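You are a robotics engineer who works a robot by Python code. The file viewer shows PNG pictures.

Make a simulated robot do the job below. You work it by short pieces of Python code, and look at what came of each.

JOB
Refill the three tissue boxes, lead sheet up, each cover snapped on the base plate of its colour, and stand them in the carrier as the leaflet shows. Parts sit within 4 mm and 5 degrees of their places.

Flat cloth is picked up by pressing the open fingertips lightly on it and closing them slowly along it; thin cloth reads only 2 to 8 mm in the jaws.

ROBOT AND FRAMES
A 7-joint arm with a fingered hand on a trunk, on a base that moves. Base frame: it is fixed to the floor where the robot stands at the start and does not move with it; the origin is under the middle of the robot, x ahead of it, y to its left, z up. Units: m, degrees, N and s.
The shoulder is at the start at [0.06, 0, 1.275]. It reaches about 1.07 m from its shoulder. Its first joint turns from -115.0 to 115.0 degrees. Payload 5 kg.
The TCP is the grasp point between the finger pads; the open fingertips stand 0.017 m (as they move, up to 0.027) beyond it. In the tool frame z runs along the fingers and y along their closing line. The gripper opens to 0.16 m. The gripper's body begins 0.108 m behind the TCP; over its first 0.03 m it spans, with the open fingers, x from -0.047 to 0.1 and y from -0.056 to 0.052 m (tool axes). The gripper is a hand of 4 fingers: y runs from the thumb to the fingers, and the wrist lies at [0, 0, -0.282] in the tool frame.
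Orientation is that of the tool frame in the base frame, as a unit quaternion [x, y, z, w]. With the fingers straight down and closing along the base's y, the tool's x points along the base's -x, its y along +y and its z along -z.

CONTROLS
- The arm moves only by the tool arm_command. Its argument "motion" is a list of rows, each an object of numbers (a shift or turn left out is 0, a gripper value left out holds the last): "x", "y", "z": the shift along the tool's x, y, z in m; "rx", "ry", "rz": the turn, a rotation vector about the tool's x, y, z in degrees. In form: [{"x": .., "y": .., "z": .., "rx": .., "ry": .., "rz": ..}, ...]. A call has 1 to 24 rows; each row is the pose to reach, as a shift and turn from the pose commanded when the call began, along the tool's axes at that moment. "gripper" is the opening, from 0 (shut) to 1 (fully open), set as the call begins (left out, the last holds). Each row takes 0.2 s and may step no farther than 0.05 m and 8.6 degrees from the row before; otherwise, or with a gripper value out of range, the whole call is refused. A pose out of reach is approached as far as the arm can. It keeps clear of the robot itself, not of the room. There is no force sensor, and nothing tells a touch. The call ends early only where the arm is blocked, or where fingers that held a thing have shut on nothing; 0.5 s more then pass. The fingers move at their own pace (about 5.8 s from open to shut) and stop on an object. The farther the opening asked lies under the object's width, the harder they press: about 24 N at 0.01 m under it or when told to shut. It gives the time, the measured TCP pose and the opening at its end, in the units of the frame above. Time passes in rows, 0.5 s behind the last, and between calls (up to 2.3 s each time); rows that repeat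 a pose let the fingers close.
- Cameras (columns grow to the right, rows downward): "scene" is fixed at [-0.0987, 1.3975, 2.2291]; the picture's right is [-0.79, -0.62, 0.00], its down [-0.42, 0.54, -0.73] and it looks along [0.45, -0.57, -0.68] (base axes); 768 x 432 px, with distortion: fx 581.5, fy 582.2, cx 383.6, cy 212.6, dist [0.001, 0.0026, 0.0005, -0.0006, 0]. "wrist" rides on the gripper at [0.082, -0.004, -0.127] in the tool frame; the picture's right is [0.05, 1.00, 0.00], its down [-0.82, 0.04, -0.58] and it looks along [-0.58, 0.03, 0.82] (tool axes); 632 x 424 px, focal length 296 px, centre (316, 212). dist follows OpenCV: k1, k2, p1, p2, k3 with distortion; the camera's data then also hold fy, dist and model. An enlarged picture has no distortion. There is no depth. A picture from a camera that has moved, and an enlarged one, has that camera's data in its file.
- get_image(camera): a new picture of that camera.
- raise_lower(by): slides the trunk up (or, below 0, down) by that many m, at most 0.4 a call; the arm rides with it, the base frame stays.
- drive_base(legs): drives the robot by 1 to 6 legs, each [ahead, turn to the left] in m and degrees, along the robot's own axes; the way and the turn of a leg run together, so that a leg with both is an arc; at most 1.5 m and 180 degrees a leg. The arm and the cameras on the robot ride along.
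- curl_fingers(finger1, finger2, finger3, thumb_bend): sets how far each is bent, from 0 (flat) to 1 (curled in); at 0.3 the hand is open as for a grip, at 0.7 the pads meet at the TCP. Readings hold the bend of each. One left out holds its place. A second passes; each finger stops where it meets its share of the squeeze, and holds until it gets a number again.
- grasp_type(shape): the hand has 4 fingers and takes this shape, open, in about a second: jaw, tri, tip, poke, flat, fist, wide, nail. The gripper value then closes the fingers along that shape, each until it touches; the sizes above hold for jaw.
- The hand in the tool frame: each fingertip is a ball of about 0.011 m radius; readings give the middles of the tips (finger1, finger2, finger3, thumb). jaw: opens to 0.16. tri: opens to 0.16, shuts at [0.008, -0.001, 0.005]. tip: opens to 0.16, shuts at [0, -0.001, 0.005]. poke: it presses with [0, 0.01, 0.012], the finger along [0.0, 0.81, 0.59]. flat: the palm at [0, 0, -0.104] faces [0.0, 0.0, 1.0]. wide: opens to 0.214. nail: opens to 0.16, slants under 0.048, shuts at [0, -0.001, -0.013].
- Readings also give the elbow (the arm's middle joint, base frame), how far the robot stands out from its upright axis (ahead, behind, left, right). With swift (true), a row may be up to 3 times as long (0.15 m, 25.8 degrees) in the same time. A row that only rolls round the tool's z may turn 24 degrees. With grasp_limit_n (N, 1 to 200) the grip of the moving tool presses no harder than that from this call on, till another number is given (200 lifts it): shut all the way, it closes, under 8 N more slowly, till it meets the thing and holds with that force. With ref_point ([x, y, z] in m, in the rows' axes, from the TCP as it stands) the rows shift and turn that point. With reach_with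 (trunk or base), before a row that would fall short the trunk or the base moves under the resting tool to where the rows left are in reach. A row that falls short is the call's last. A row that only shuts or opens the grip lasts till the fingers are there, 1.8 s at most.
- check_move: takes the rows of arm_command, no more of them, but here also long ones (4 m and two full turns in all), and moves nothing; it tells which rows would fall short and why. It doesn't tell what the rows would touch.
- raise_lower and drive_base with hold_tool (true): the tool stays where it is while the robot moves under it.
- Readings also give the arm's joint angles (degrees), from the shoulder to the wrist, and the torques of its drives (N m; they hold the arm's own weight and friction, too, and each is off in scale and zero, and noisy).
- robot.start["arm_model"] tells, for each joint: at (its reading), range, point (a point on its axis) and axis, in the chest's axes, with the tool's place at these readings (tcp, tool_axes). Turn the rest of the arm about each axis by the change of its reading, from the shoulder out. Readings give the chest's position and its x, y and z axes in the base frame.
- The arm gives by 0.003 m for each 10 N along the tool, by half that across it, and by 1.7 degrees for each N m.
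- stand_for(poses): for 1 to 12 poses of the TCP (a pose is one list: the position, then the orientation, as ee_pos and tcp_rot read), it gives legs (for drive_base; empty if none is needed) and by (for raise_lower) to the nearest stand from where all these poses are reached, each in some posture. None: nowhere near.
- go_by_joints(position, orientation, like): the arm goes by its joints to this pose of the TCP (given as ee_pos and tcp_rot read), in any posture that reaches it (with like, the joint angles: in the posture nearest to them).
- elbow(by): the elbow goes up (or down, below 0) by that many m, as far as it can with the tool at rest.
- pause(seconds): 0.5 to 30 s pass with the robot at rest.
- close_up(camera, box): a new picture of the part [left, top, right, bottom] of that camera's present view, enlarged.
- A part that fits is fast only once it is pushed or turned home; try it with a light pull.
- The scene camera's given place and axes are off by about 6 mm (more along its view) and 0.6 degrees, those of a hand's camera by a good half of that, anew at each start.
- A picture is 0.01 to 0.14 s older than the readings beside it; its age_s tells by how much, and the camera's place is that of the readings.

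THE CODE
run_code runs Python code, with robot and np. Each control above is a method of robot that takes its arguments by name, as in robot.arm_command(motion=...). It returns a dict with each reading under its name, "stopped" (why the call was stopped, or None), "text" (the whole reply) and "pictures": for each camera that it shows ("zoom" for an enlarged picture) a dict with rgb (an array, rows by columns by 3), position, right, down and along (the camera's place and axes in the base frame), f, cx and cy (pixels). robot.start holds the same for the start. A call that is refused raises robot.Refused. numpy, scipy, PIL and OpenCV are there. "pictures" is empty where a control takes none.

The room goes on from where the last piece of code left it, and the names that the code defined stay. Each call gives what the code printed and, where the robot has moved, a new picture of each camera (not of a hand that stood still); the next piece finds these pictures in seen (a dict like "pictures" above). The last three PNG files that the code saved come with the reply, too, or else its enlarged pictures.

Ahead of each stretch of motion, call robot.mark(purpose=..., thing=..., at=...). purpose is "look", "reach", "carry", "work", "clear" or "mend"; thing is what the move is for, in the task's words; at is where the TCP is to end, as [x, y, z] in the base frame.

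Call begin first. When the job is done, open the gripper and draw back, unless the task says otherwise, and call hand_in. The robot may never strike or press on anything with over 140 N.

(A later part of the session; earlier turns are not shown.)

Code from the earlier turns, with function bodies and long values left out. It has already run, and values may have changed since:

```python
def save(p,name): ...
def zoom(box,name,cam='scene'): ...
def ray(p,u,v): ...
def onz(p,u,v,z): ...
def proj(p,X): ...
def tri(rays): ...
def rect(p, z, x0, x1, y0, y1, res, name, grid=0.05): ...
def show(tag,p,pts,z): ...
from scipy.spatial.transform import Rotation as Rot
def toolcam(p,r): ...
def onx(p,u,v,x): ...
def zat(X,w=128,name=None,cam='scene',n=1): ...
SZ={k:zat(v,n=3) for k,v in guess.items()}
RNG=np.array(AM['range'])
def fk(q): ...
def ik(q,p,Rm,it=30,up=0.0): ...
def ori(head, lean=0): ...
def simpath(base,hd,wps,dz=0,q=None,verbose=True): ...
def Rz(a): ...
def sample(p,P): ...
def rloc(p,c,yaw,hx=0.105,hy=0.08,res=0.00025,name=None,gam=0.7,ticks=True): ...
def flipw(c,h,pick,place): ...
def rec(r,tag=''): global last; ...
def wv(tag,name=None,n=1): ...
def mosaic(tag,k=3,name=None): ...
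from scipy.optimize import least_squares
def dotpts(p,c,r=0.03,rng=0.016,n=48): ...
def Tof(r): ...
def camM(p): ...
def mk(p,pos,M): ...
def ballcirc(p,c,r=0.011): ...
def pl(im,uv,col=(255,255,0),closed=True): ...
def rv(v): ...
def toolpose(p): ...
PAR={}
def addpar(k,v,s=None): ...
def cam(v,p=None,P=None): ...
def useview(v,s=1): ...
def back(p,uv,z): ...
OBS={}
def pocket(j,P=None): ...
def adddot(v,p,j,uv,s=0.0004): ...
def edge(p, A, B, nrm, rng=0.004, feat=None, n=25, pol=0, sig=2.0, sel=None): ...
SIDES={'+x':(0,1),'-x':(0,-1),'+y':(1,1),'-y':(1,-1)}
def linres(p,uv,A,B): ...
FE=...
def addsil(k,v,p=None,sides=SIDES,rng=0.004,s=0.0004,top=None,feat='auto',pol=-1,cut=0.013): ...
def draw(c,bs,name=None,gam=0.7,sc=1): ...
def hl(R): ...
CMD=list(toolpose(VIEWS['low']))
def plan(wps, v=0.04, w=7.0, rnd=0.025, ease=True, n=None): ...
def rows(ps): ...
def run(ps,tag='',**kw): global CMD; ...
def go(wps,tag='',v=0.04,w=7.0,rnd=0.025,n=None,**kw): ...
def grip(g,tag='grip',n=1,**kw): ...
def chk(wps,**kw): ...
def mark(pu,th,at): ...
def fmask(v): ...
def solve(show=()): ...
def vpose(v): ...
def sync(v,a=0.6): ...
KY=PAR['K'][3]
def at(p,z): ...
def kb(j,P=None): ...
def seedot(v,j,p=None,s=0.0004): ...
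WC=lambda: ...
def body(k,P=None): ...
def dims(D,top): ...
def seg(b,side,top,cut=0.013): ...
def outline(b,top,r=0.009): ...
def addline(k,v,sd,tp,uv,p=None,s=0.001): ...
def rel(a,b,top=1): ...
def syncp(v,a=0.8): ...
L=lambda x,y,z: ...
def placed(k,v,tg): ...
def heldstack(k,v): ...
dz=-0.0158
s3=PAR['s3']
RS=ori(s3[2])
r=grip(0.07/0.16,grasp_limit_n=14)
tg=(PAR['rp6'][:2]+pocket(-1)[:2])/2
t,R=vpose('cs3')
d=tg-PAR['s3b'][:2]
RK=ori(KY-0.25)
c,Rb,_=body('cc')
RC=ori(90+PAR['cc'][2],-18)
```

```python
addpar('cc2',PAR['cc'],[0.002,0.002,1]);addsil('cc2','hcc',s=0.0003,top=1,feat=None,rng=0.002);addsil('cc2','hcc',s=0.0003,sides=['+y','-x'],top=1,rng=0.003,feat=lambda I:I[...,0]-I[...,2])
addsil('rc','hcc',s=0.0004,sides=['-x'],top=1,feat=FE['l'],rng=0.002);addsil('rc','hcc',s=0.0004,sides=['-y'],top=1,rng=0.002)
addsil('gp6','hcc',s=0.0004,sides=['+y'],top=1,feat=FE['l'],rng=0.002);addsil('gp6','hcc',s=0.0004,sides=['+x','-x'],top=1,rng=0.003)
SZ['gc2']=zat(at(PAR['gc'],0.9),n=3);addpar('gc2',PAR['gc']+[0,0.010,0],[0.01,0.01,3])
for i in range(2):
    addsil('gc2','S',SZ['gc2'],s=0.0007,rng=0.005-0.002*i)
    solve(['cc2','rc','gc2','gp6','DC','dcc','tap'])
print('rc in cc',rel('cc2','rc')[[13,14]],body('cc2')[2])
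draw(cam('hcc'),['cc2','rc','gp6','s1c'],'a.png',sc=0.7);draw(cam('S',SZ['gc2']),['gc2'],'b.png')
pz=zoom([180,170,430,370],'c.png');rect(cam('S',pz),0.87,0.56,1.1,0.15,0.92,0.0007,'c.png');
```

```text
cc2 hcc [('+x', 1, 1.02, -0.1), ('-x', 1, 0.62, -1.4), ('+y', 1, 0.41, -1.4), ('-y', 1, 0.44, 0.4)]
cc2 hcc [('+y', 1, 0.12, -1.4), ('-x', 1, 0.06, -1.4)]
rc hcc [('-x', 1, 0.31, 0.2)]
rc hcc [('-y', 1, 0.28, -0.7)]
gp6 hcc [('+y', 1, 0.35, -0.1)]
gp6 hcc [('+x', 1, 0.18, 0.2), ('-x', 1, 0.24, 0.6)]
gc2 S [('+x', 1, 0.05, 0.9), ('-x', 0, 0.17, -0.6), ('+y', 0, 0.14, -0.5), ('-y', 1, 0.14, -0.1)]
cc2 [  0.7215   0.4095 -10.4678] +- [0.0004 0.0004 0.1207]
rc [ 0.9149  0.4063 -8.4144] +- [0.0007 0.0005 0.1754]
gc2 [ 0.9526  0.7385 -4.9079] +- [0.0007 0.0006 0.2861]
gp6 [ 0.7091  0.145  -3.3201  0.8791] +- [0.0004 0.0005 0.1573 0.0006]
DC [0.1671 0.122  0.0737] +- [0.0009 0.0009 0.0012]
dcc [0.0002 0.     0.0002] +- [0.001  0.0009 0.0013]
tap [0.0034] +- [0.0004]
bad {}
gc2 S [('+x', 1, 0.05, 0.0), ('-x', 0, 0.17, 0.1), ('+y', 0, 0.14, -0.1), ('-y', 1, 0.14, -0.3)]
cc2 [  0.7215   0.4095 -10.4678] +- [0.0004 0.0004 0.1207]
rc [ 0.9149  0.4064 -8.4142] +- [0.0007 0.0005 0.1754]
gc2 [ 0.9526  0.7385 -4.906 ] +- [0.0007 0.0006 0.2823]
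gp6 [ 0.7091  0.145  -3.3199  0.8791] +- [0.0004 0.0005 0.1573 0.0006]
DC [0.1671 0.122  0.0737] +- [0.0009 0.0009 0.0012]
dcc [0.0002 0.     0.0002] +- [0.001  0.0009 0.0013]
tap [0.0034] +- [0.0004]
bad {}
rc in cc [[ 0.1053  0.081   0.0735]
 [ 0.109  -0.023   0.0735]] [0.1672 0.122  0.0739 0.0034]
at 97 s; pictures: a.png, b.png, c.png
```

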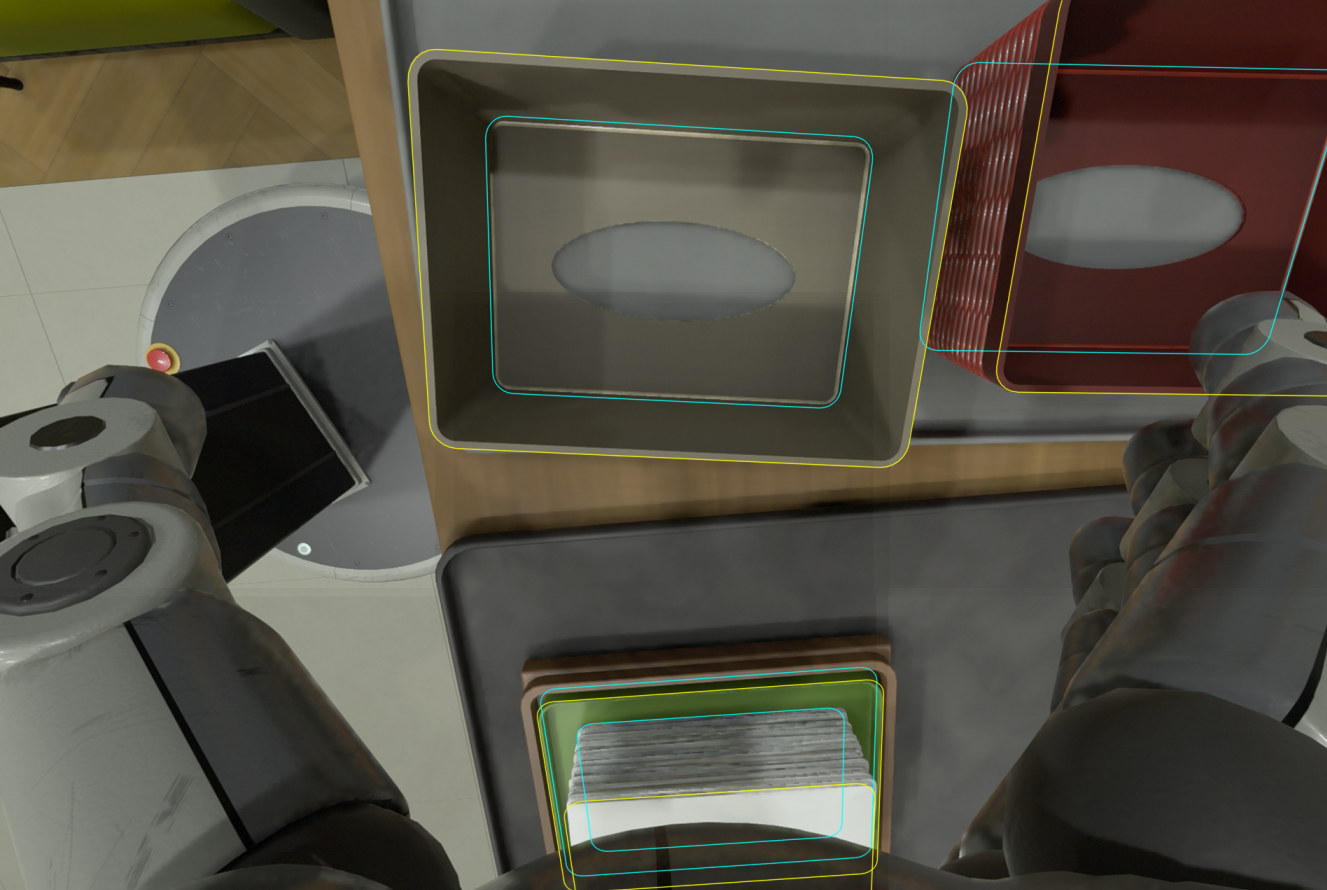

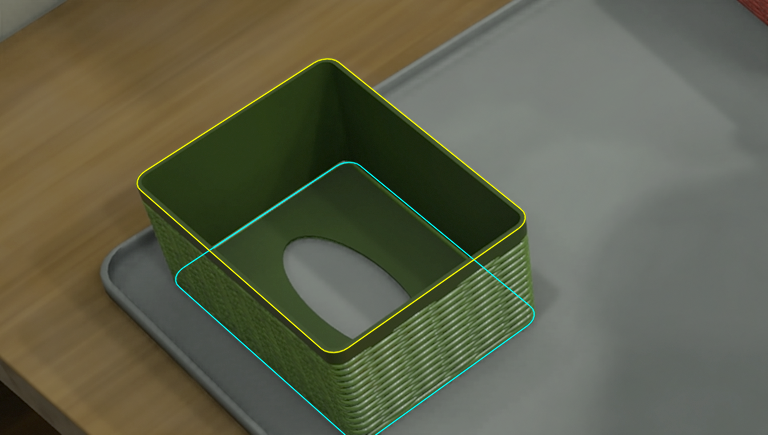

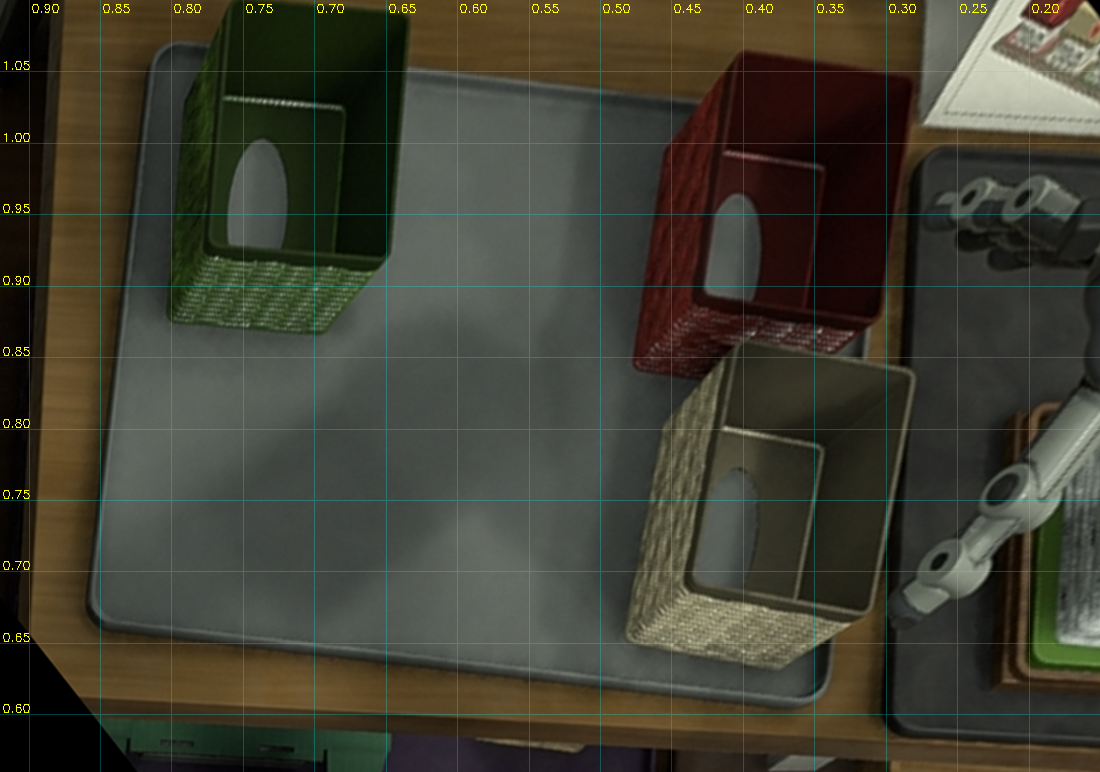

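```python
HS=[]
for x,s,k in[(0.03,1,1),(0,1,1),(-0.03,1,1),(0,-1,1.15)]:
    for y,z,r_ in[(0.107,-0.009,0.011),(0.102,-0.021,0.011),(0.098,-0.033,0.012),(0.09,-0.05,0.012),(0.082,-0.066,0.014),(0.06,-0.09,0.013)]: HS.append((x,s*y,z,r_*k))
HS+=[(0,0,-0.15,0.05),(0.088,-0.004,-0.135,0.018),(0.06,0,-0.14,0.012),(-0.052,0,-0.16,0.018),(0,0,-0.21,0.036),(0,0,-0.25,0.04),(0,0,-0.282,0.048)]+[(a*0.03,b*0.035,-0.125,0.021) for a in(-1,1) for b in(-1,1)]
HS=np.array(HS)
def boxd(P,b,up=0):
    c,R,D=b;q=np.abs((P-c)@R-[0,0,(D[2]+up)/2])-np.array([D[0],D[1],D[2]+up])/2
    return np.linalg.norm(np.maximum(q,0),axis=1)+np.minimum(q.max(1),0)
CH=np.array(last['chest position']);CRm=np.array(last['chest axes']).T
CHAIR=(np.array([0.39,1.2,0]),Rz(-3.5),np.array([0.12,0.96,1.16]));SHELF=(np.array([1.12,0.28,1.31]),Rz(-3.6),np.array([0.21,1.05,0.4]))
def clear(p,R,obs,q=None):
    P=p+HS[:,:3]@R.T;r_=HS[:,3]
    if q is not None:
        J=fk(q)[2]@CRm.T+CH;F=J[3]+np.outer(np.linspace(0,0.9,8),J[5]-J[3]);P=np.vstack([P,F]);r_=np.r_[r_,np.linspace(0.06,0.042,8)]
    out={k:float((boxd(P,body(k),0.025 if k[0]=='s' else 0)-r_).min().round(3)) for k in obs}
    out['tray']=float((P[:,2]-r_-0.866).min().round(3));out['chair']=float((boxd(P,CHAIR)-r_).min().round(3));out['shelf']=float((boxd(P,SHELF)-r_).min().round(3))
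    return out
def ikw(q,p,R,it=20): return ik(q,CRm.T@(p-CH),CRm.T@R,it=it,up=0.3)
TZ=-0.009
def tcp(tip,R): return np.array(tip)-R[:,2]*TZ
qn=np.array(last['joint angles'])
for y in(0.52,0.56,0.60):
  for h in(87,97,107,117):
    x=0.632+0.1*(y-0.5)+0.084+0.012+0.04*np.sin(np.radians(h-84));e=Rz(h)[:,0];c0=np.array([x,y,0.867])
    Rs=ori(h,69);ps_=tcp(c0+e*0.017+[0,0,0.075],Rs);Rr=ori(h,-75);pr=tcp(c0-e*0.012+[0,0,0.06],Rr)
    q=qn
    for l in(0,25,50,69): q,e1=ikw(q,ps_,ori(h,l))
    q2=qn
    for l in(0,-25,-50,-75): q2,e2=ikw(q2,pr,ori(h,l))
    print(round(x,3),y,h,q.round(0),round(e1,3),clear(ps_,Rs,['rc','gc2'],q),'\n      ',q2.round(0),round(e2,3),clear(pr,Rr,['rc','s1c'],q2))
```

```text
0.732 0.52 87 [-38.  68. -16.  68. -71. 125.  11.] 0.0 {'rc': 0.041, 'gc2': 0.076, 'tray': 0.021, 'chair': 0.117, 'shelf': 0.356} 
       [ 51.  58.  28. 119.  52.  64. -93.] 0.0 {'rc': -0.001, 's1c': 0.023, 'tray': 0.021, 'chair': 0.276, 'shelf': 0.326}
0.739 0.52 97 [-41.  65. -16.  76. -70. 113.  17.] 0.0 {'rc': 0.057, 'gc2': 0.078, 'tray': 0.021, 'chair': 0.101, 'shelf': 0.374} 
       [ 44.  58.  23. 109.  39.  75. -88.] 0.0 {'rc': -0.008, 's1c': 0.027, 'tray': 0.021, 'chair': 0.296, 'shelf': 0.296}
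0.746 0.52 107 [-45.  61. -16.  84. -70. 102.  23.] 0.0 {'rc': 0.073, 'gc2': 0.076, 'tray': 0.021, 'chair': 0.086, 'shelf': 0.376} 
       [ 38.  61.  19.  99.  27.  86. -87.] 0.0 {'rc': -0.02, 's1c': 0.047, 'tray': 0.021, 'chair': 0.317, 'shelf': 0.268}
0.752 0.52 117 [-48.  58. -18.  93. -72.  91.  28.] 0.0 {'rc': 0.089, 'gc2': 0.078, 'tray': 0.021, 'chair': 0.07, 'shelf': 0.378} 
       [ 33.  64.  17.  88.  16.  98. -88.] 0.0 {'rc': -0.032, 's1c': 0.091, 'tray': 0.021, 'chair': 0.34, 'shelf': 0.245}
0.736 0.56 87 [-39.  73. -18.  57. -75. 135.   2.] 0.0 {'rc': 0.076, 'gc2': 0.05, 'tray': 0.021, 'chair': 0.094, 'shelf': 0.355} 
       [ 50.  60.  32. 118.  56.  58. -91.] 0.0 {'rc': 0.013, 's1c': 0.058, 'tray': 0.021, 'chair': 0.252, 'shelf': 0.322}
0.743 0.56 97 [-42.  69. -17.  66. -72. 121.  10.] 0.0 {'rc': 0.094, 'gc2': 0.047, 'tray': 0.021, 'chair': 0.084, 'shelf': 0.374} 
       [ 42.  59.  26. 109.  43.  70. -86.] 0.0 {'rc': 0.004, 's1c': 0.062, 'tray': 0.021, 'chair': 0.271, 'shelf': 0.293}
0.75 0.56 107 [-46.  65. -16.  75. -71. 109.  17.] 0.0 {'rc': 0.112, 'gc2': 0.048, 'tray': 0.021, 'chair': 0.073, 'shelf': 0.375} 
       [ 35.  61.  21.  98.  31.  82. -84.] 0.0 {'rc': -0.007, 's1c': 0.082, 'tray': 0.021, 'chair': 0.292, 'shelf': 0.266}
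0.756 0.56 117 [-49.  61. -17.  85. -72.  97.  23.] 0.0 {'rc': 0.128, 'gc2': 0.045, 'tray': 0.021, 'chair': 0.058, 'shelf': 0.377} 
       [ 30.  65.  18.  87.  20.  95. -85.] 0.0 {'rc': -0.03, 's1c': 0.12, 'tray': 0.021, 'chair': 0.315, 'shelf': 0.244}
0.74 0.6 87 [-41.  81. -23.  42. -82. 150. -14.] 0.0 {'rc': 0.115, 'gc2': 0.025, 'tray': 0.021, 'chair': 0.074, 'shelf': 0.356} 
       [ 50.  64.  38. 117.  59.  50. -89.] 0.0 {'rc': 0.034, 's1c': 0.095, 'tray': 0.021, 'chair': 0.233, 'shelf': 0.32}
0.747 0.6 97 [-44.  75. -19.  54. -75. 131.   0.] 0.0 {'rc': 0.133, 'gc2': 0.023, 'tray': 0.021, 'chair': 0.062, 'shelf': 0.373} 
       [ 39.  61.  29. 108.  46.  66. -84.] 0.0 {'rc': 0.021, 's1c': 0.1, 'tray': 0.021, 'chair': 0.251, 'shelf': 0.289}
0.754 0.6 107 [-47.  70. -17.  65. -73. 116.   9.] 0.0 {'rc': 0.151, 'gc2': 0.019, 'tray': 0.021, 'chair': 0.055, 'shelf': 0.375} 
       [ 32.  62.  23.  97.  34.  79. -82.] 0.0 {'rc': -0.005, 's1c': 0.119, 'tray': 0.021, 'chair': 0.271, 'shelf': 0.264}
0.76 0.6 117 [-50.  65. -17.  75. -73. 103.  17.] 0.0 {'rc': 0.167, 'gc2': 0.014, 'tray': 0.021, 'chair': 0.048, 'shelf': 0.376} 
       [ 27.  65.  20.  86.  23.  92. -82.] 0.0 {'rc': -0.022, 's1c': 0.148, 'tray': 0.021, 'chair': 0.293, 'shelf': 0.244}
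at 97 s; pictures: none, as the robot has not moved
```

```python
syncp('hcc',1.0)
c,Rb,_=body('cc2');L=lambda x,y,z:at(c+Rb@[x,y,0],z);RC=ori(90+PAR['cc2'][2]+0.5,-18)
go([(tcp(L(-0.002,-0.016,0.968),RC),RC)],'near cc',v=0.008,gripper=0.175/0.214)
p=mosaic('ncc');useview('ncc');fmask('ncc')
addsil('cc2','ncc',s=0.0003,top=1,feat=None,rng=0.0015);solve(['cc2']);t,R=vpose('ncc');c,Rb,_=body('cc2')
print((t+np.array(last['fingertips'])@R.T-c)@Rb)
draw(cam('ncc'),['cc2','rc'],'a.png');
```

```text
syncp [-2.2  0.1  0.1]
near cc t 98.8 stop None pos [0.7164, 0.3968, 0.959] rot [0.756, 0.636, 0.118, -0.1] w 0.1783 
  q [13.4, 18.3, -2.6, 127.3, 22.6, 40.6, -25.1] tq [1.27, -16.19, -0.14, -3.21, 0.19, 0.28, -0.39] base [0.2322, 0.2723, 18.9] chest [0.2322, 0.2719, 1.1752]
  rows 8 err mm/deg [-0.7  -0.11 -0.44 -0.19  0.1   0.12] tips [[0.0301, 0.0983, 0.0024], [0.0004, 0.0983, 0.0023], [-0.0297, 0.0983, 0.0021], [-0.0003, -0.1006, 0.0002]] bend [0.24, 0.25, 0.24, 0.16]
cc2 ncc [('+x', 1, 0.93, 0.0), ('-x', 1, 0.32, -0.1), ('+y', 1, 0.46, 0.0), ('-y', 1, 0.5, 0.1)]
cc2 [  0.7215   0.4095 -10.504 ] +- [0.0003 0.0004 0.0917]
bad {}
[[ 0.0959  0.0168  0.1006]
 [ 0.0962 -0.0115  0.0916]
 [ 0.0965 -0.0402  0.0826]
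 [-0.1026 -0.0149  0.0935]]
at 99 s; pictures: scene, wrist, a.png
```

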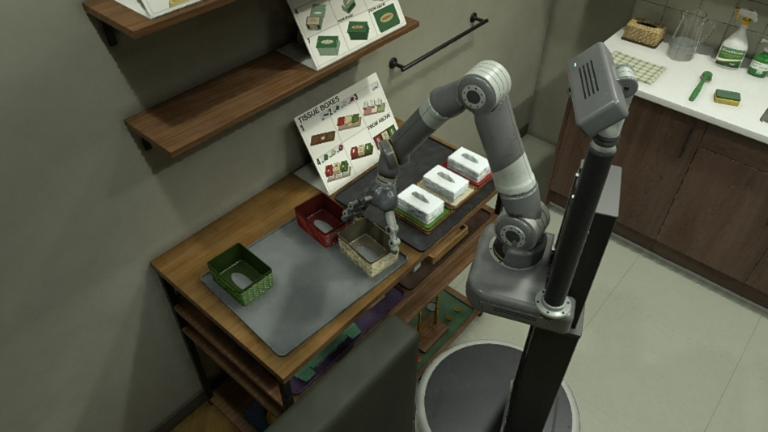

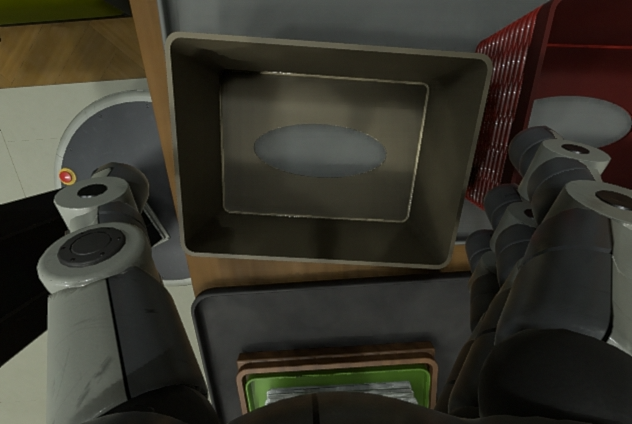

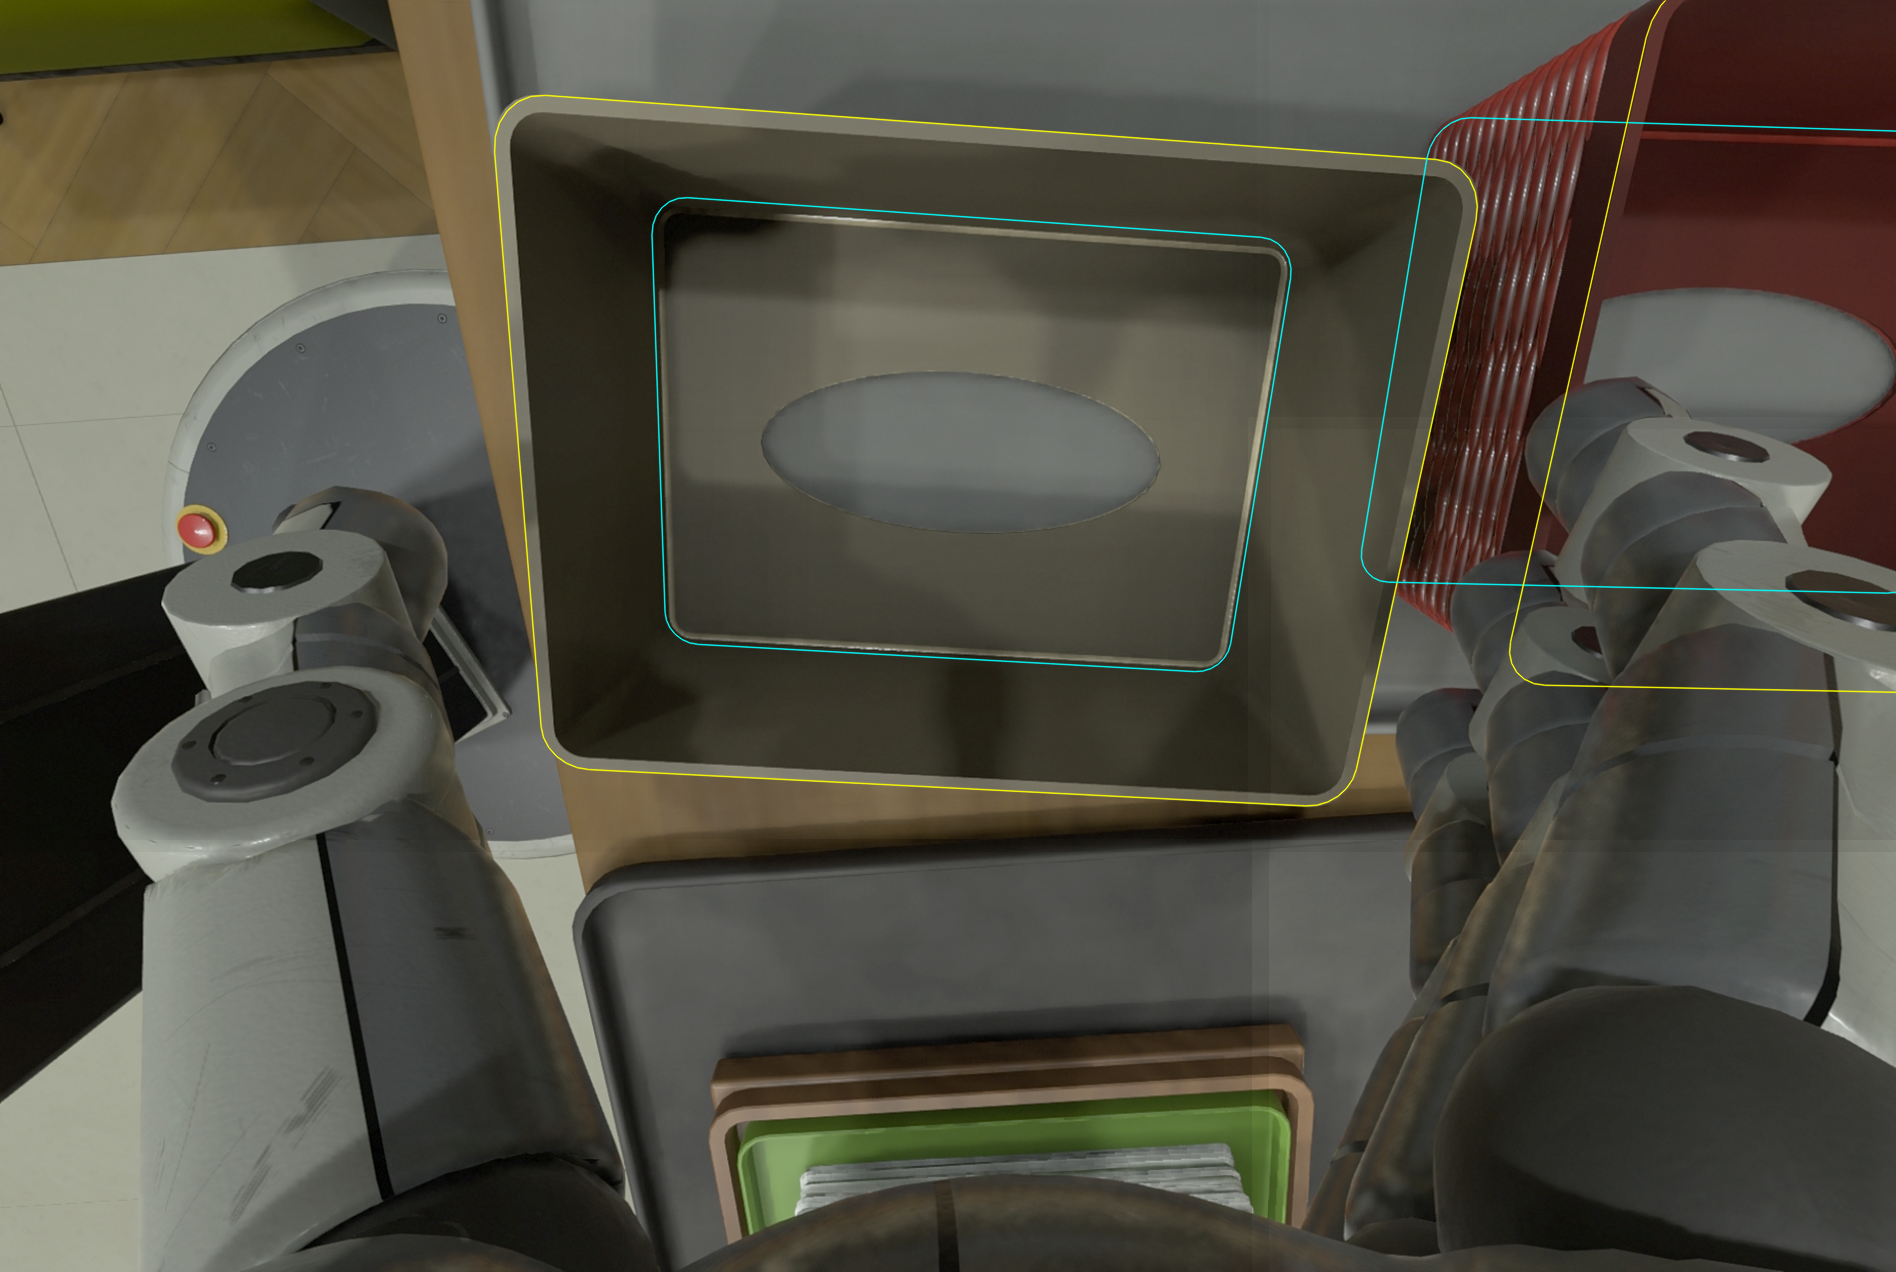

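```python
for nm,uv,x in [('dip',(1727,446),0.0412),('pip',(1850,600),0.042),('tdip',(277,572),0.013),('tpip',(275,742),0.014)]: print(nm,onx(WC(),*uv,x))
TZ=0.002;syncp('ncc',1.0)
RC=ori(90+PAR['cc2'][2]+1.5,-15)
go([(tcp(L(-0.004,-0.019,0.95),RC),RC),(tcp(L(-0.0028,-0.019,0.928),RC),RC)],'down cc',v=0.01,rnd=0.004,gripper=0.179/0.214)
r=grip(0.14/0.214,grasp_limit_n=24)
p=mosaic('gcc');useview('gcc');fmask('gcc')
addpar('cc3',PAR['cc2'],[0.005,0.005,3])
draw(cam('gcc'),['cc3','rc'],'a.png',sc=0.8);zat(at(c,0.92),name='b.png');
```

```text
dip [ 0.0412  0.0933 -0.0238]
pip [ 0.042   0.0761 -0.0619]
tdip [ 0.013  -0.0942 -0.0244]
tpip [ 0.014  -0.0729 -0.0587]
syncp [-0.1 -0.4 -0.5]
down cc t 100.3 stop None pos [0.7162, 0.3916, 0.9291] rot [0.754, 0.644, 0.096, -0.085] w 0.1789 
  q [12.0, 21.9, -3.1, 127.1, 21.6, 36.7, -23.2] tq [1.62, -16.88, -0.95, -2.71, 0.09, 0.41, -0.48] base [0.2322, 0.2723, 18.9] chest [0.2322, 0.2719, 1.1752]
  rows 5 err mm/deg [ 0.99  0.75 -0.83 -0.22  0.3   0.04] tips [[0.0304, 0.0996, 0.001], [-0.0003, 0.0996, 0.0017], [-0.0301, 0.0992, 0.0013], [0.0001, -0.1015, -0.0012]] bend [0.23, 0.24, 0.23, 0.16]
grip t 101.4 stop None pos [0.7149, 0.3911, 0.9308] rot [0.754, 0.645, 0.097, -0.084] w 0.1741 
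  q [12.0, 21.8, -3.1, 127.2, 21.7, 36.5, -23.2] tq [1.63, -15.05, -0.33, -2.35, -0.2, 0.25, -0.43] base [0.2322, 0.2723, 18.9] chest [0.232, 0.2719, 1.1752]
  rows 1 err mm/deg [-0.31  0.25  0.87 -0.25  0.13  0.11] tips [[0.0305, 0.0929, 0.0035], [-0.0004, 0.0936, 0.0038], [-0.0298, 0.0942, 0.0026], [0.0002, -0.0946, 0.0021]] bend [0.28, 0.28, 0.28, 0.19]
at 101 s; pictures: scene, wrist, a.png, b.png
```

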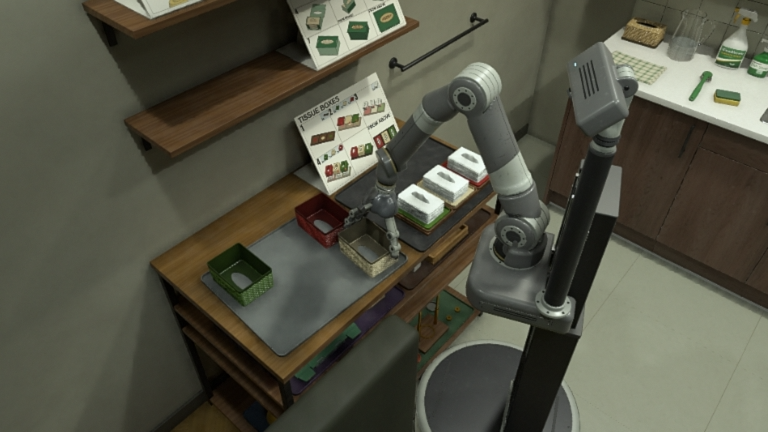

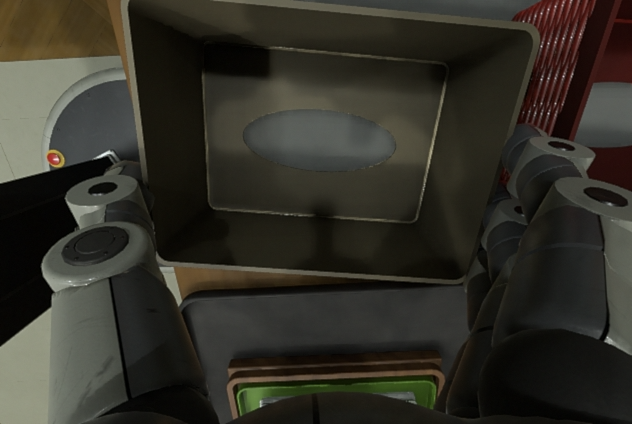

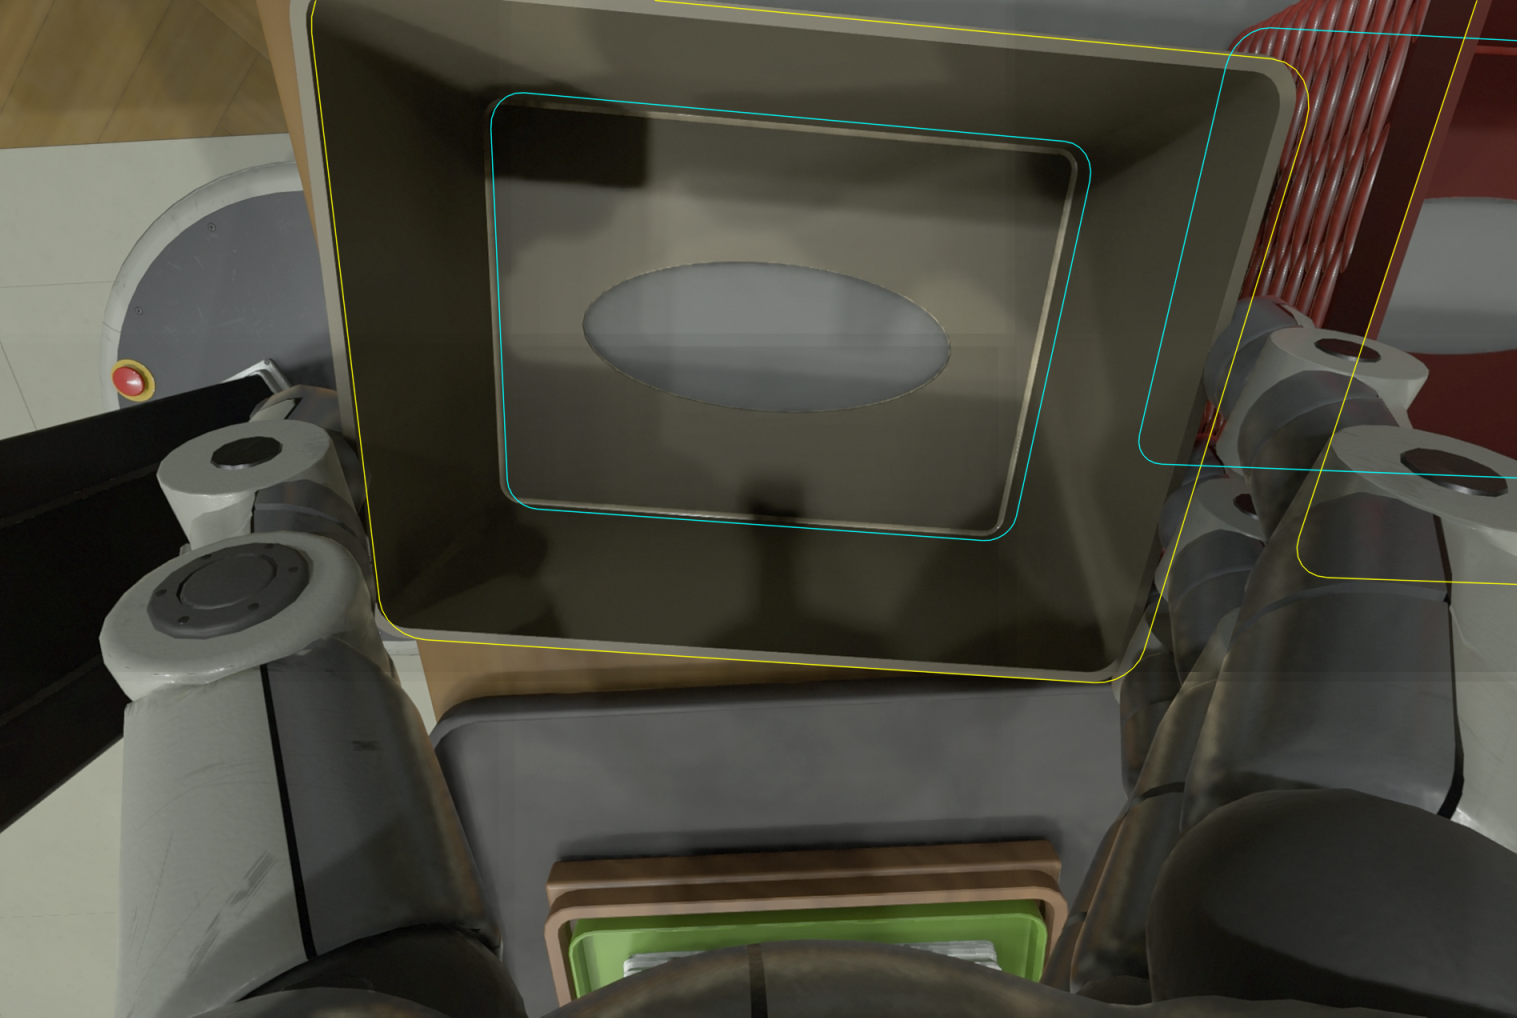

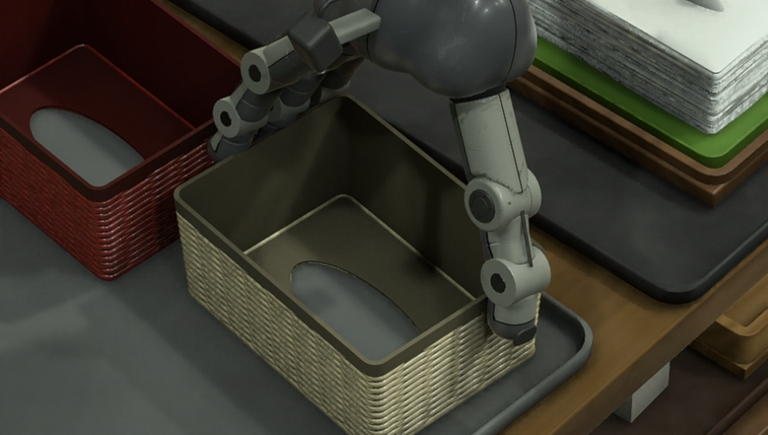

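```python
mark('carry','cream cover',(0.74,0.61,0.945))
go([(CMD[0]+[0,0.004,0.03],RC)],'lift cc',v=0.012)
def fit6(b,items,rngs=(0.004,0.002),prior=(0.005,0.06),vb=True):
    c0,R0,D=b;x=np.zeros(6);B=lambda x:(c0+x[:3],rv(x[3:])@R0,D)
    for rg in rngs:
        ob=[];info=[]
        for cm,sd,tp,feat,pol,s in items:
            A,Bb,n=seg(B(x),sd,tp);d=Bb-A;m=np.cross(d,(A+Bb)/2-cm['position']);m/=np.linalg.norm(m)
            ctr=B(x)[0]+B(x)[1]@[0,0,D[2]*tp];m=m if m@((A+Bb)/2-ctr)>0 else -m
            e=edge(cm,A,Bb,m,rg,feat,pol=pol)
            if e is None: continue
            ob.append((cm,sd,tp,e[0],s));info.append((sd,tp,round(float(e[1]),2),round(float(e[2])*1000,1)))
        F=lambda x:np.concatenate([linres(cm,uv,*seg(B(x),sd,tp)[:2])/s for cm,sd,tp,uv,s in ob]+[x[:3]/prior[0],x[3:]/prior[1]])
        f=least_squares(F,x,loss='soft_l1');x=f.x
    if vb: print(info,'\n res',f.fun[:-6].round(1),'d mm',(x[:3]*1000).round(1),'deg',np.degrees(x[3:]).round(2))
    return B(x)
def view(v):
    mosaic(v);fmask(v);return cam(v)
cm=view('lcc');b=body('cc2');b=(b[0]+[-0.0025,0.004,0.03],b[1],b[2]);cs=cam('S',zat(b[0]+[0,0,0.04]))
MOUTH=lambda cm,s=0.0003,feat=None,pol=0:[(cm,sd,1,feat,pol,s) for sd in SIDES]
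b=fit6(b,MOUTH(cm,feat=lambda I:I[...,0]-I[...,2],pol=-1)+MOUTH(cs,0.0007),rngs=(0.003,0.0015))
draw(cm,[b],'a.png',sc=0.7);draw(cs,[b],'b.png');
```

```text
lift cc t 102.8 stop None pos [0.7153, 0.3951, 0.9595] rot [0.754, 0.645, 0.097, -0.084] w 0.1644 
  q [10.2, 18.1, -4.4, 126.6, 17.6, 40.9, -20.4] tq [0.85, -16.69, -0.72, -2.77, 0.07, 0.3, -0.43] base [0.2322, 0.2724, 18.9] chest [0.2323, 0.272, 1.1752]
  rows 5 err mm/deg [ 0.09  0.25 -0.43 -0.25  0.13  0.11] tips [[0.0305, 0.0929, 0.0035], [-0.0004, 0.0936, 0.0038], [-0.0298, 0.0942, 0.0026], [0.0002, -0.0946, 0.0021]] bend [0.28, 0.28, 0.28, 0.31]
[('+x', 1, 0.04, -0.1), ('-x', 1, 0.12, -0.1), ('+y', 1, 0.16, 0.0), ('-y', 1, 0.06, 0.2), ('+x', 1, 0.33, -0.4), ('-x', 1, 0.45, -0.1), ('+y', 1, 0.6, 0.5), ('-y', 1, 0.21, -0.7)] 
 res [ 1.2 -1.  -0.1 -0.  -0.5  0.9 -1.1 -0.4  0.9 -0.   0.1 -0.5  1.4 -0.1  1.6  0.4] d mm [ 0.9  0.8 -0.3] deg [-0.09  0.84 -0.09]
at 103 s; pictures: scene, wrist, a.png, b.png
```

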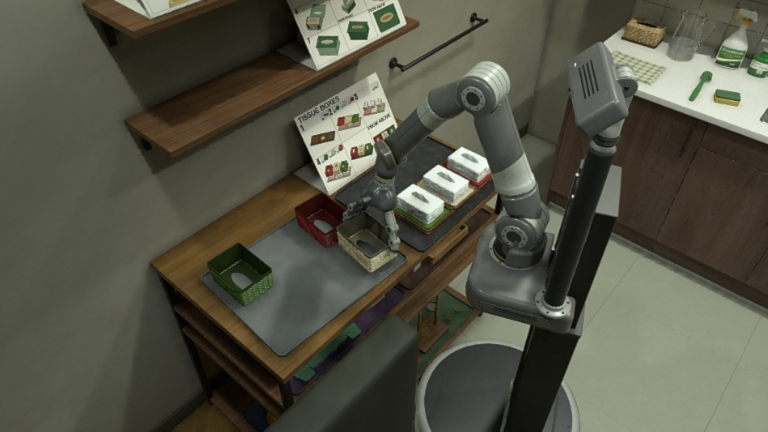

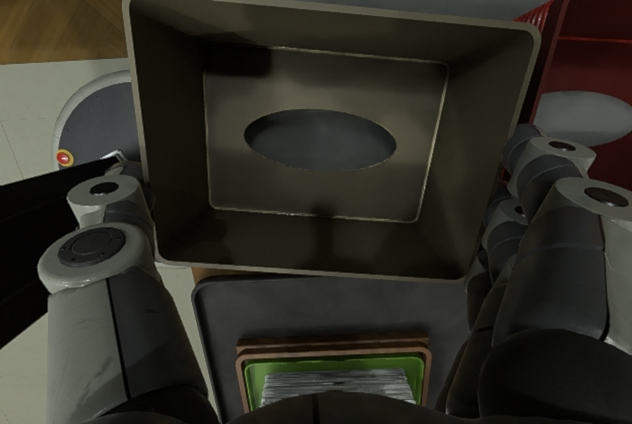

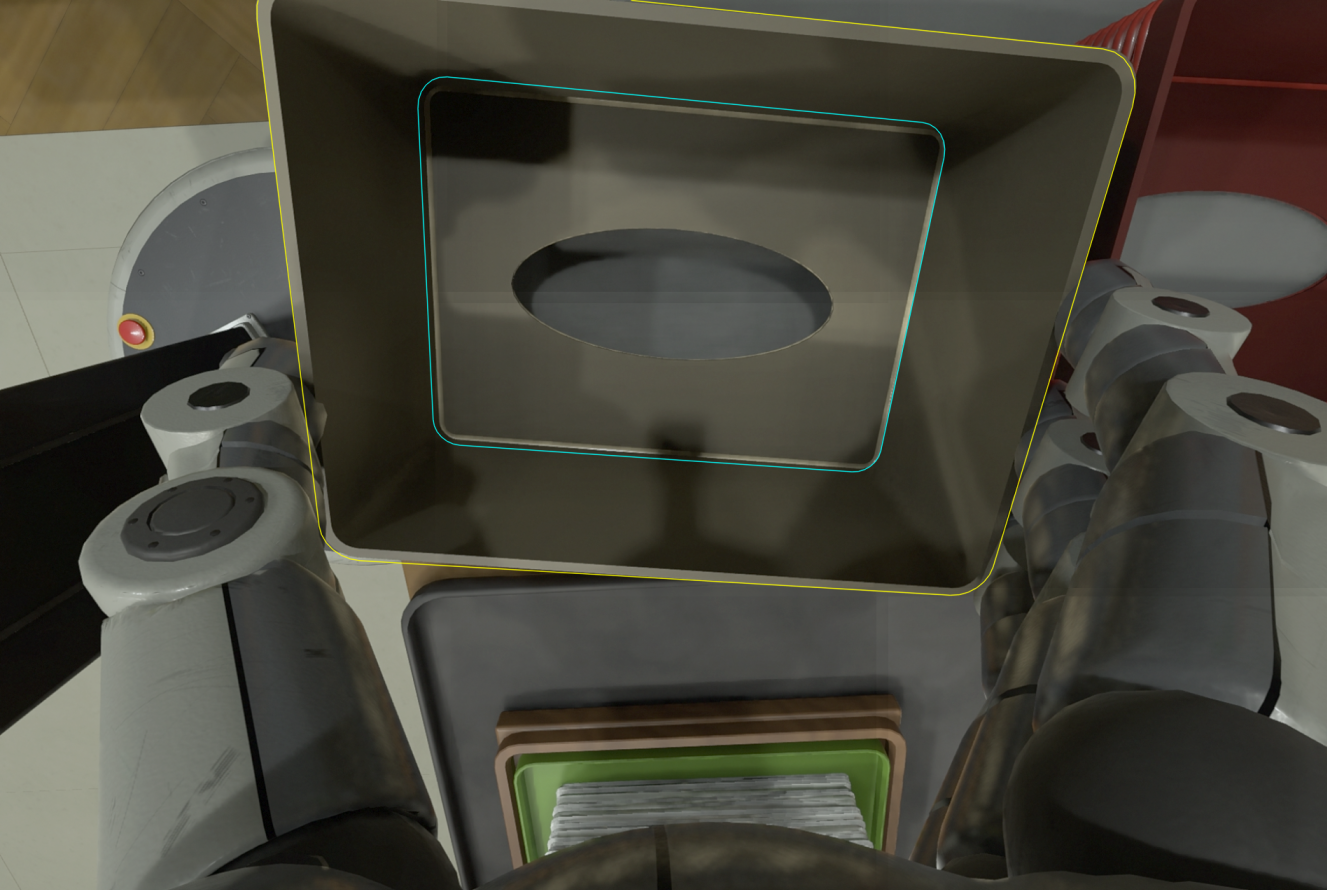

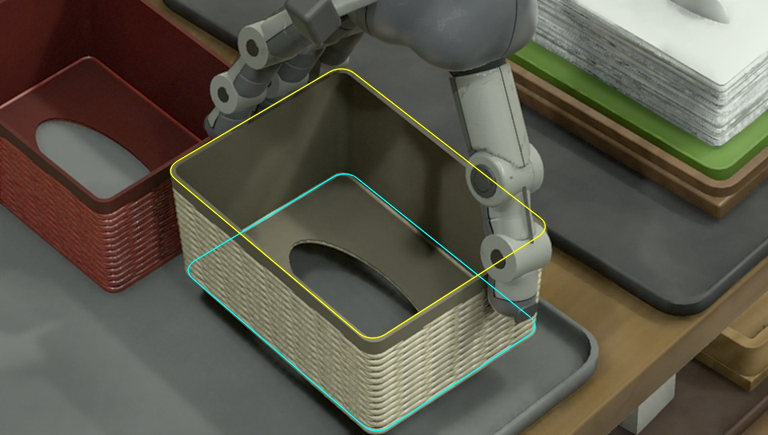

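```python
def setHS(yt,zt):
    i=0
    for x,s,k in[(0.03,1,1),(0,1,1),(-0.03,1,1),(0,-1,1.15)]:
        for y,z,r_ in[(yt,zt,0.011),(yt-0.003,zt-0.013,0.011),(yt-0.006,zt-0.026,0.012),((yt+0.07)/2,-0.043,0.012),(0.077,-0.061,0.014),(0.058,-0.09,0.013)]: HS[i]=(x,s*y,z,r_*k);i+=1
def inhand(b,v):
    t,R=vpose(v);return R.T@(b[0]-t),R.T@b[1],b[2]
def toolfor(h,c,Ro):
    R=Ro@h[1].T;return c-R@h[0],R
def held(h,p,R): return p+R@h[0],R@h[1],h[2]
def allpts(b): return np.vstack([outline(b,0),outline(b,1)])
def Rx(a): return Rot.from_euler('x',a,degrees=True).as_matrix()
def objat(xy,Ro,D,zmin):
    c=np.r_[xy,0]-Ro@[0,0,D[2]/2];c[2]+=zmin-allpts((c,Ro,D))[:,2].min();return c
def simps(ps,obs,h=None):
    global CH
    CH=np.array(last['chest position']);q=np.array(last['joint angles']);mn={};qs=[];em=0
    for p,R in ps:
        q,e=ikw(q,p,R,it=12);qs.append(q);em=max(em,e);cl=clear(p,R,obs,q)
        if h is not None:
            P=allpts(held(h,p,R));P=np.vstack([P,(P+np.roll(P,1,0))/2]);cl['objz']=round(float(P[:,2].min()-0.867),3)
            for k in obs: cl['obj-'+k]=round(float(boxd(P,body(k),0.03 if k[0]=='s' else 0).min()),3)
        for k,v in cl.items(): mn[k]=min(mn.get(k,9),v)
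    qs=np.array(qs);print(len(ps),'rows; end q',q.round(0),'err',round(em,4),'margin',np.minimum(qs-RNG[:,0],RNG[:,1]-qs).min(0).round(0),'min j6',qs[:,5].min().round(0),'\n ',mn)
def chkps(ps):
    ps=[ps[i] for i in np.unique(np.linspace(0,len(ps)-1,min(24,len(ps))).round().astype(int))];t=robot.check_move(motion=rows(ps))['text'];print(t.split('\nfingertips')[0]);return t.startswith('every row is in reach')
def tippath(b,h,spot,yaw,ang=87.4,z1=0.879,zm=0.0):
    D=b[2];m0=(b[0]+b[1]@[0,0,D[2]/2])[:2];R1=Rz(yaw)@Rx(-ang);d=Rot.from_matrix(R1@b[1].T).as_rotvec();z0=allpts(b)[:,2].min();w=[]
    for s in np.linspace(0,1,7)[1:]:
        Ro=rv(d*s)@b[1];w.append(toolfor(h,objat(m0+(np.array(spot)-m0)*s,Ro,D,z0+(z1-z0)*s**2+zm*np.sin(np.pi*s)),Ro))
    return w
syncp('lcc');H=inhand(b,'lcc');setHS(0.095,0.003)
ps=plan(tippath(b,H,(0.74,0.585),4),v=0.035,w=6.5,rnd=0.01);simps(ps,['rc','gc2','s1c'],H);print(ps[-1][0],hl(ps[-1][1]));chkps(ps)
```

```text
syncp [ 1.  -0.  -0.1]
16 rows; end q [-43.  76. -18.  50. -85. 143. -10.] err 0.0 margin [ 69.  36. 129.  21.  79.  21. 145.] min j6 41.0 
  {'rc': 0.012, 'gc2': 0.04, 's1c': 0.162, 'tray': 0.033, 'chair': 0.062, 'shelf': 0.265, 'objz': 0.012, 'obj-rc': 0.028, 'obj-gc2': 0.07, 'obj-s1c': 0.165}
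[0.7372 0.6118 0.9597] (np.float64(94.82106673185038), np.float64(72.48780638460687))
every row is in reach
at 103 s; pictures: scene, wrist
```

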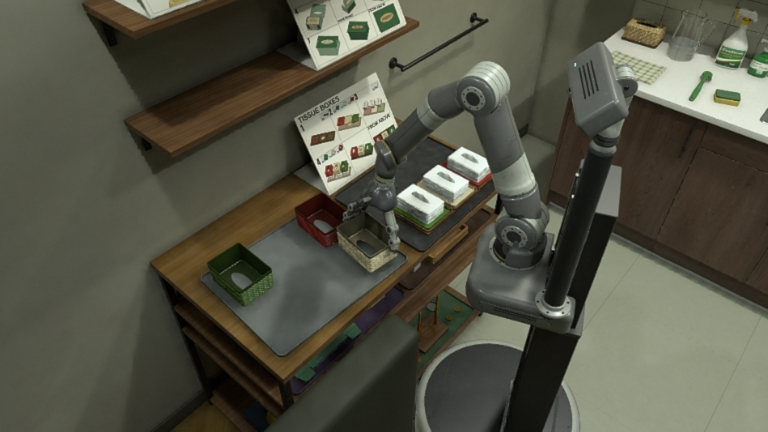

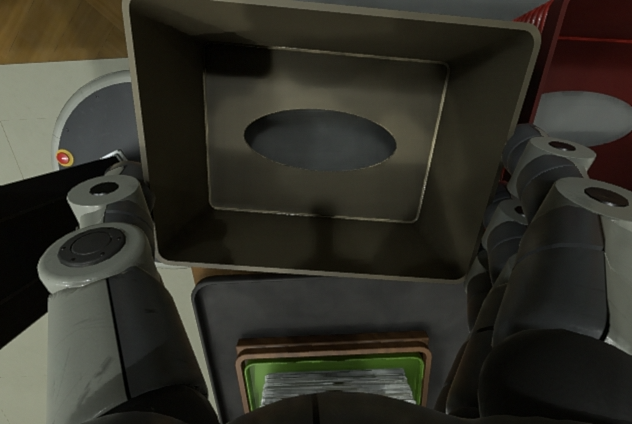

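```python
ps=plan(tippath(b,H,(0.736,0.572),4.5),v=0.035,w=6.5,rnd=0.01);simps(ps,['rc','gc2','s1c'],H)
mark('carry','cream cover',ps[-1][0]-[0,0,0.012])
run(ps,'tip cc');print(last['elbow'])
cm=view('tcc');b=held(H,*vpose('tcc'));cs=cam('S',zat(b[0]+[0,0.03,0]))
b=fit6(b,MOUTH(cm),rngs=(0.002,0.0012));P=allpts(b);print('low',[outline(b,t)[[6,7],2] for t in(0,1)])
draw(cm,[b],'a.png',sc=0.7);draw(cs,[b],'b.png');
```

```text
16 rows; end q [-43.  73. -16.  56. -83. 138.  -4.] err 0.0 margin [ 69.  36. 131.  21.  81.  26. 144.] min j6 41.0 
  {'rc': 0.012, 'gc2': 0.049, 's1c': 0.161, 'tray': 0.033, 'chair': 0.071, 'shelf': 0.266, 'objz': 0.012, 'obj-rc': 0.028, 'obj-gc2': 0.083, 'obj-s1c': 0.164}
tip cc t 106.4 stop None pos [0.7321, 0.5998, 0.9593] rot [0.537, 0.603, -0.406, 0.428] w 0.1643 
  q [-48.2, 75.1, -27.9, 56.2, -71.1, 133.4, -6.3] tq [1.43, -31.96, -5.79, -3.26, -1.85, 0.07, -0.37] base [0.2322, 0.2723, 18.9] chest [0.2321, 0.272, 1.1752]
  rows 16 err mm/deg [-0.84  1.07 -0.42  0.18  0.07  0.05] tips [[0.0305, 0.0929, 0.0035], [-0.0004, 0.0936, 0.0038], [-0.0298, 0.0942, 0.0026], [0.0002, -0.0946, 0.0021]] bend [0.28, 0.28, 0.28, 0.31]
[0.4548, 0.6364, 1.2402]
[('+x', 1, 0.53, -0.1), ('-x', 1, 0.91, -0.1), ('+y', 1, 0.91, 0.1), ('-y', 1, 0.51, -0.1)] 
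 res [ 0.  -0.  -0.1  0.   0.   0.   0.  -0. ] d mm [ 0.2 -0.3 -0.6] deg [0.51 0.11 0.85]
low [array([0.8778, 0.8781]), array([0.8785, 0.8789])]
at 106 s; pictures: scene, wrist, a.png, b.png
```

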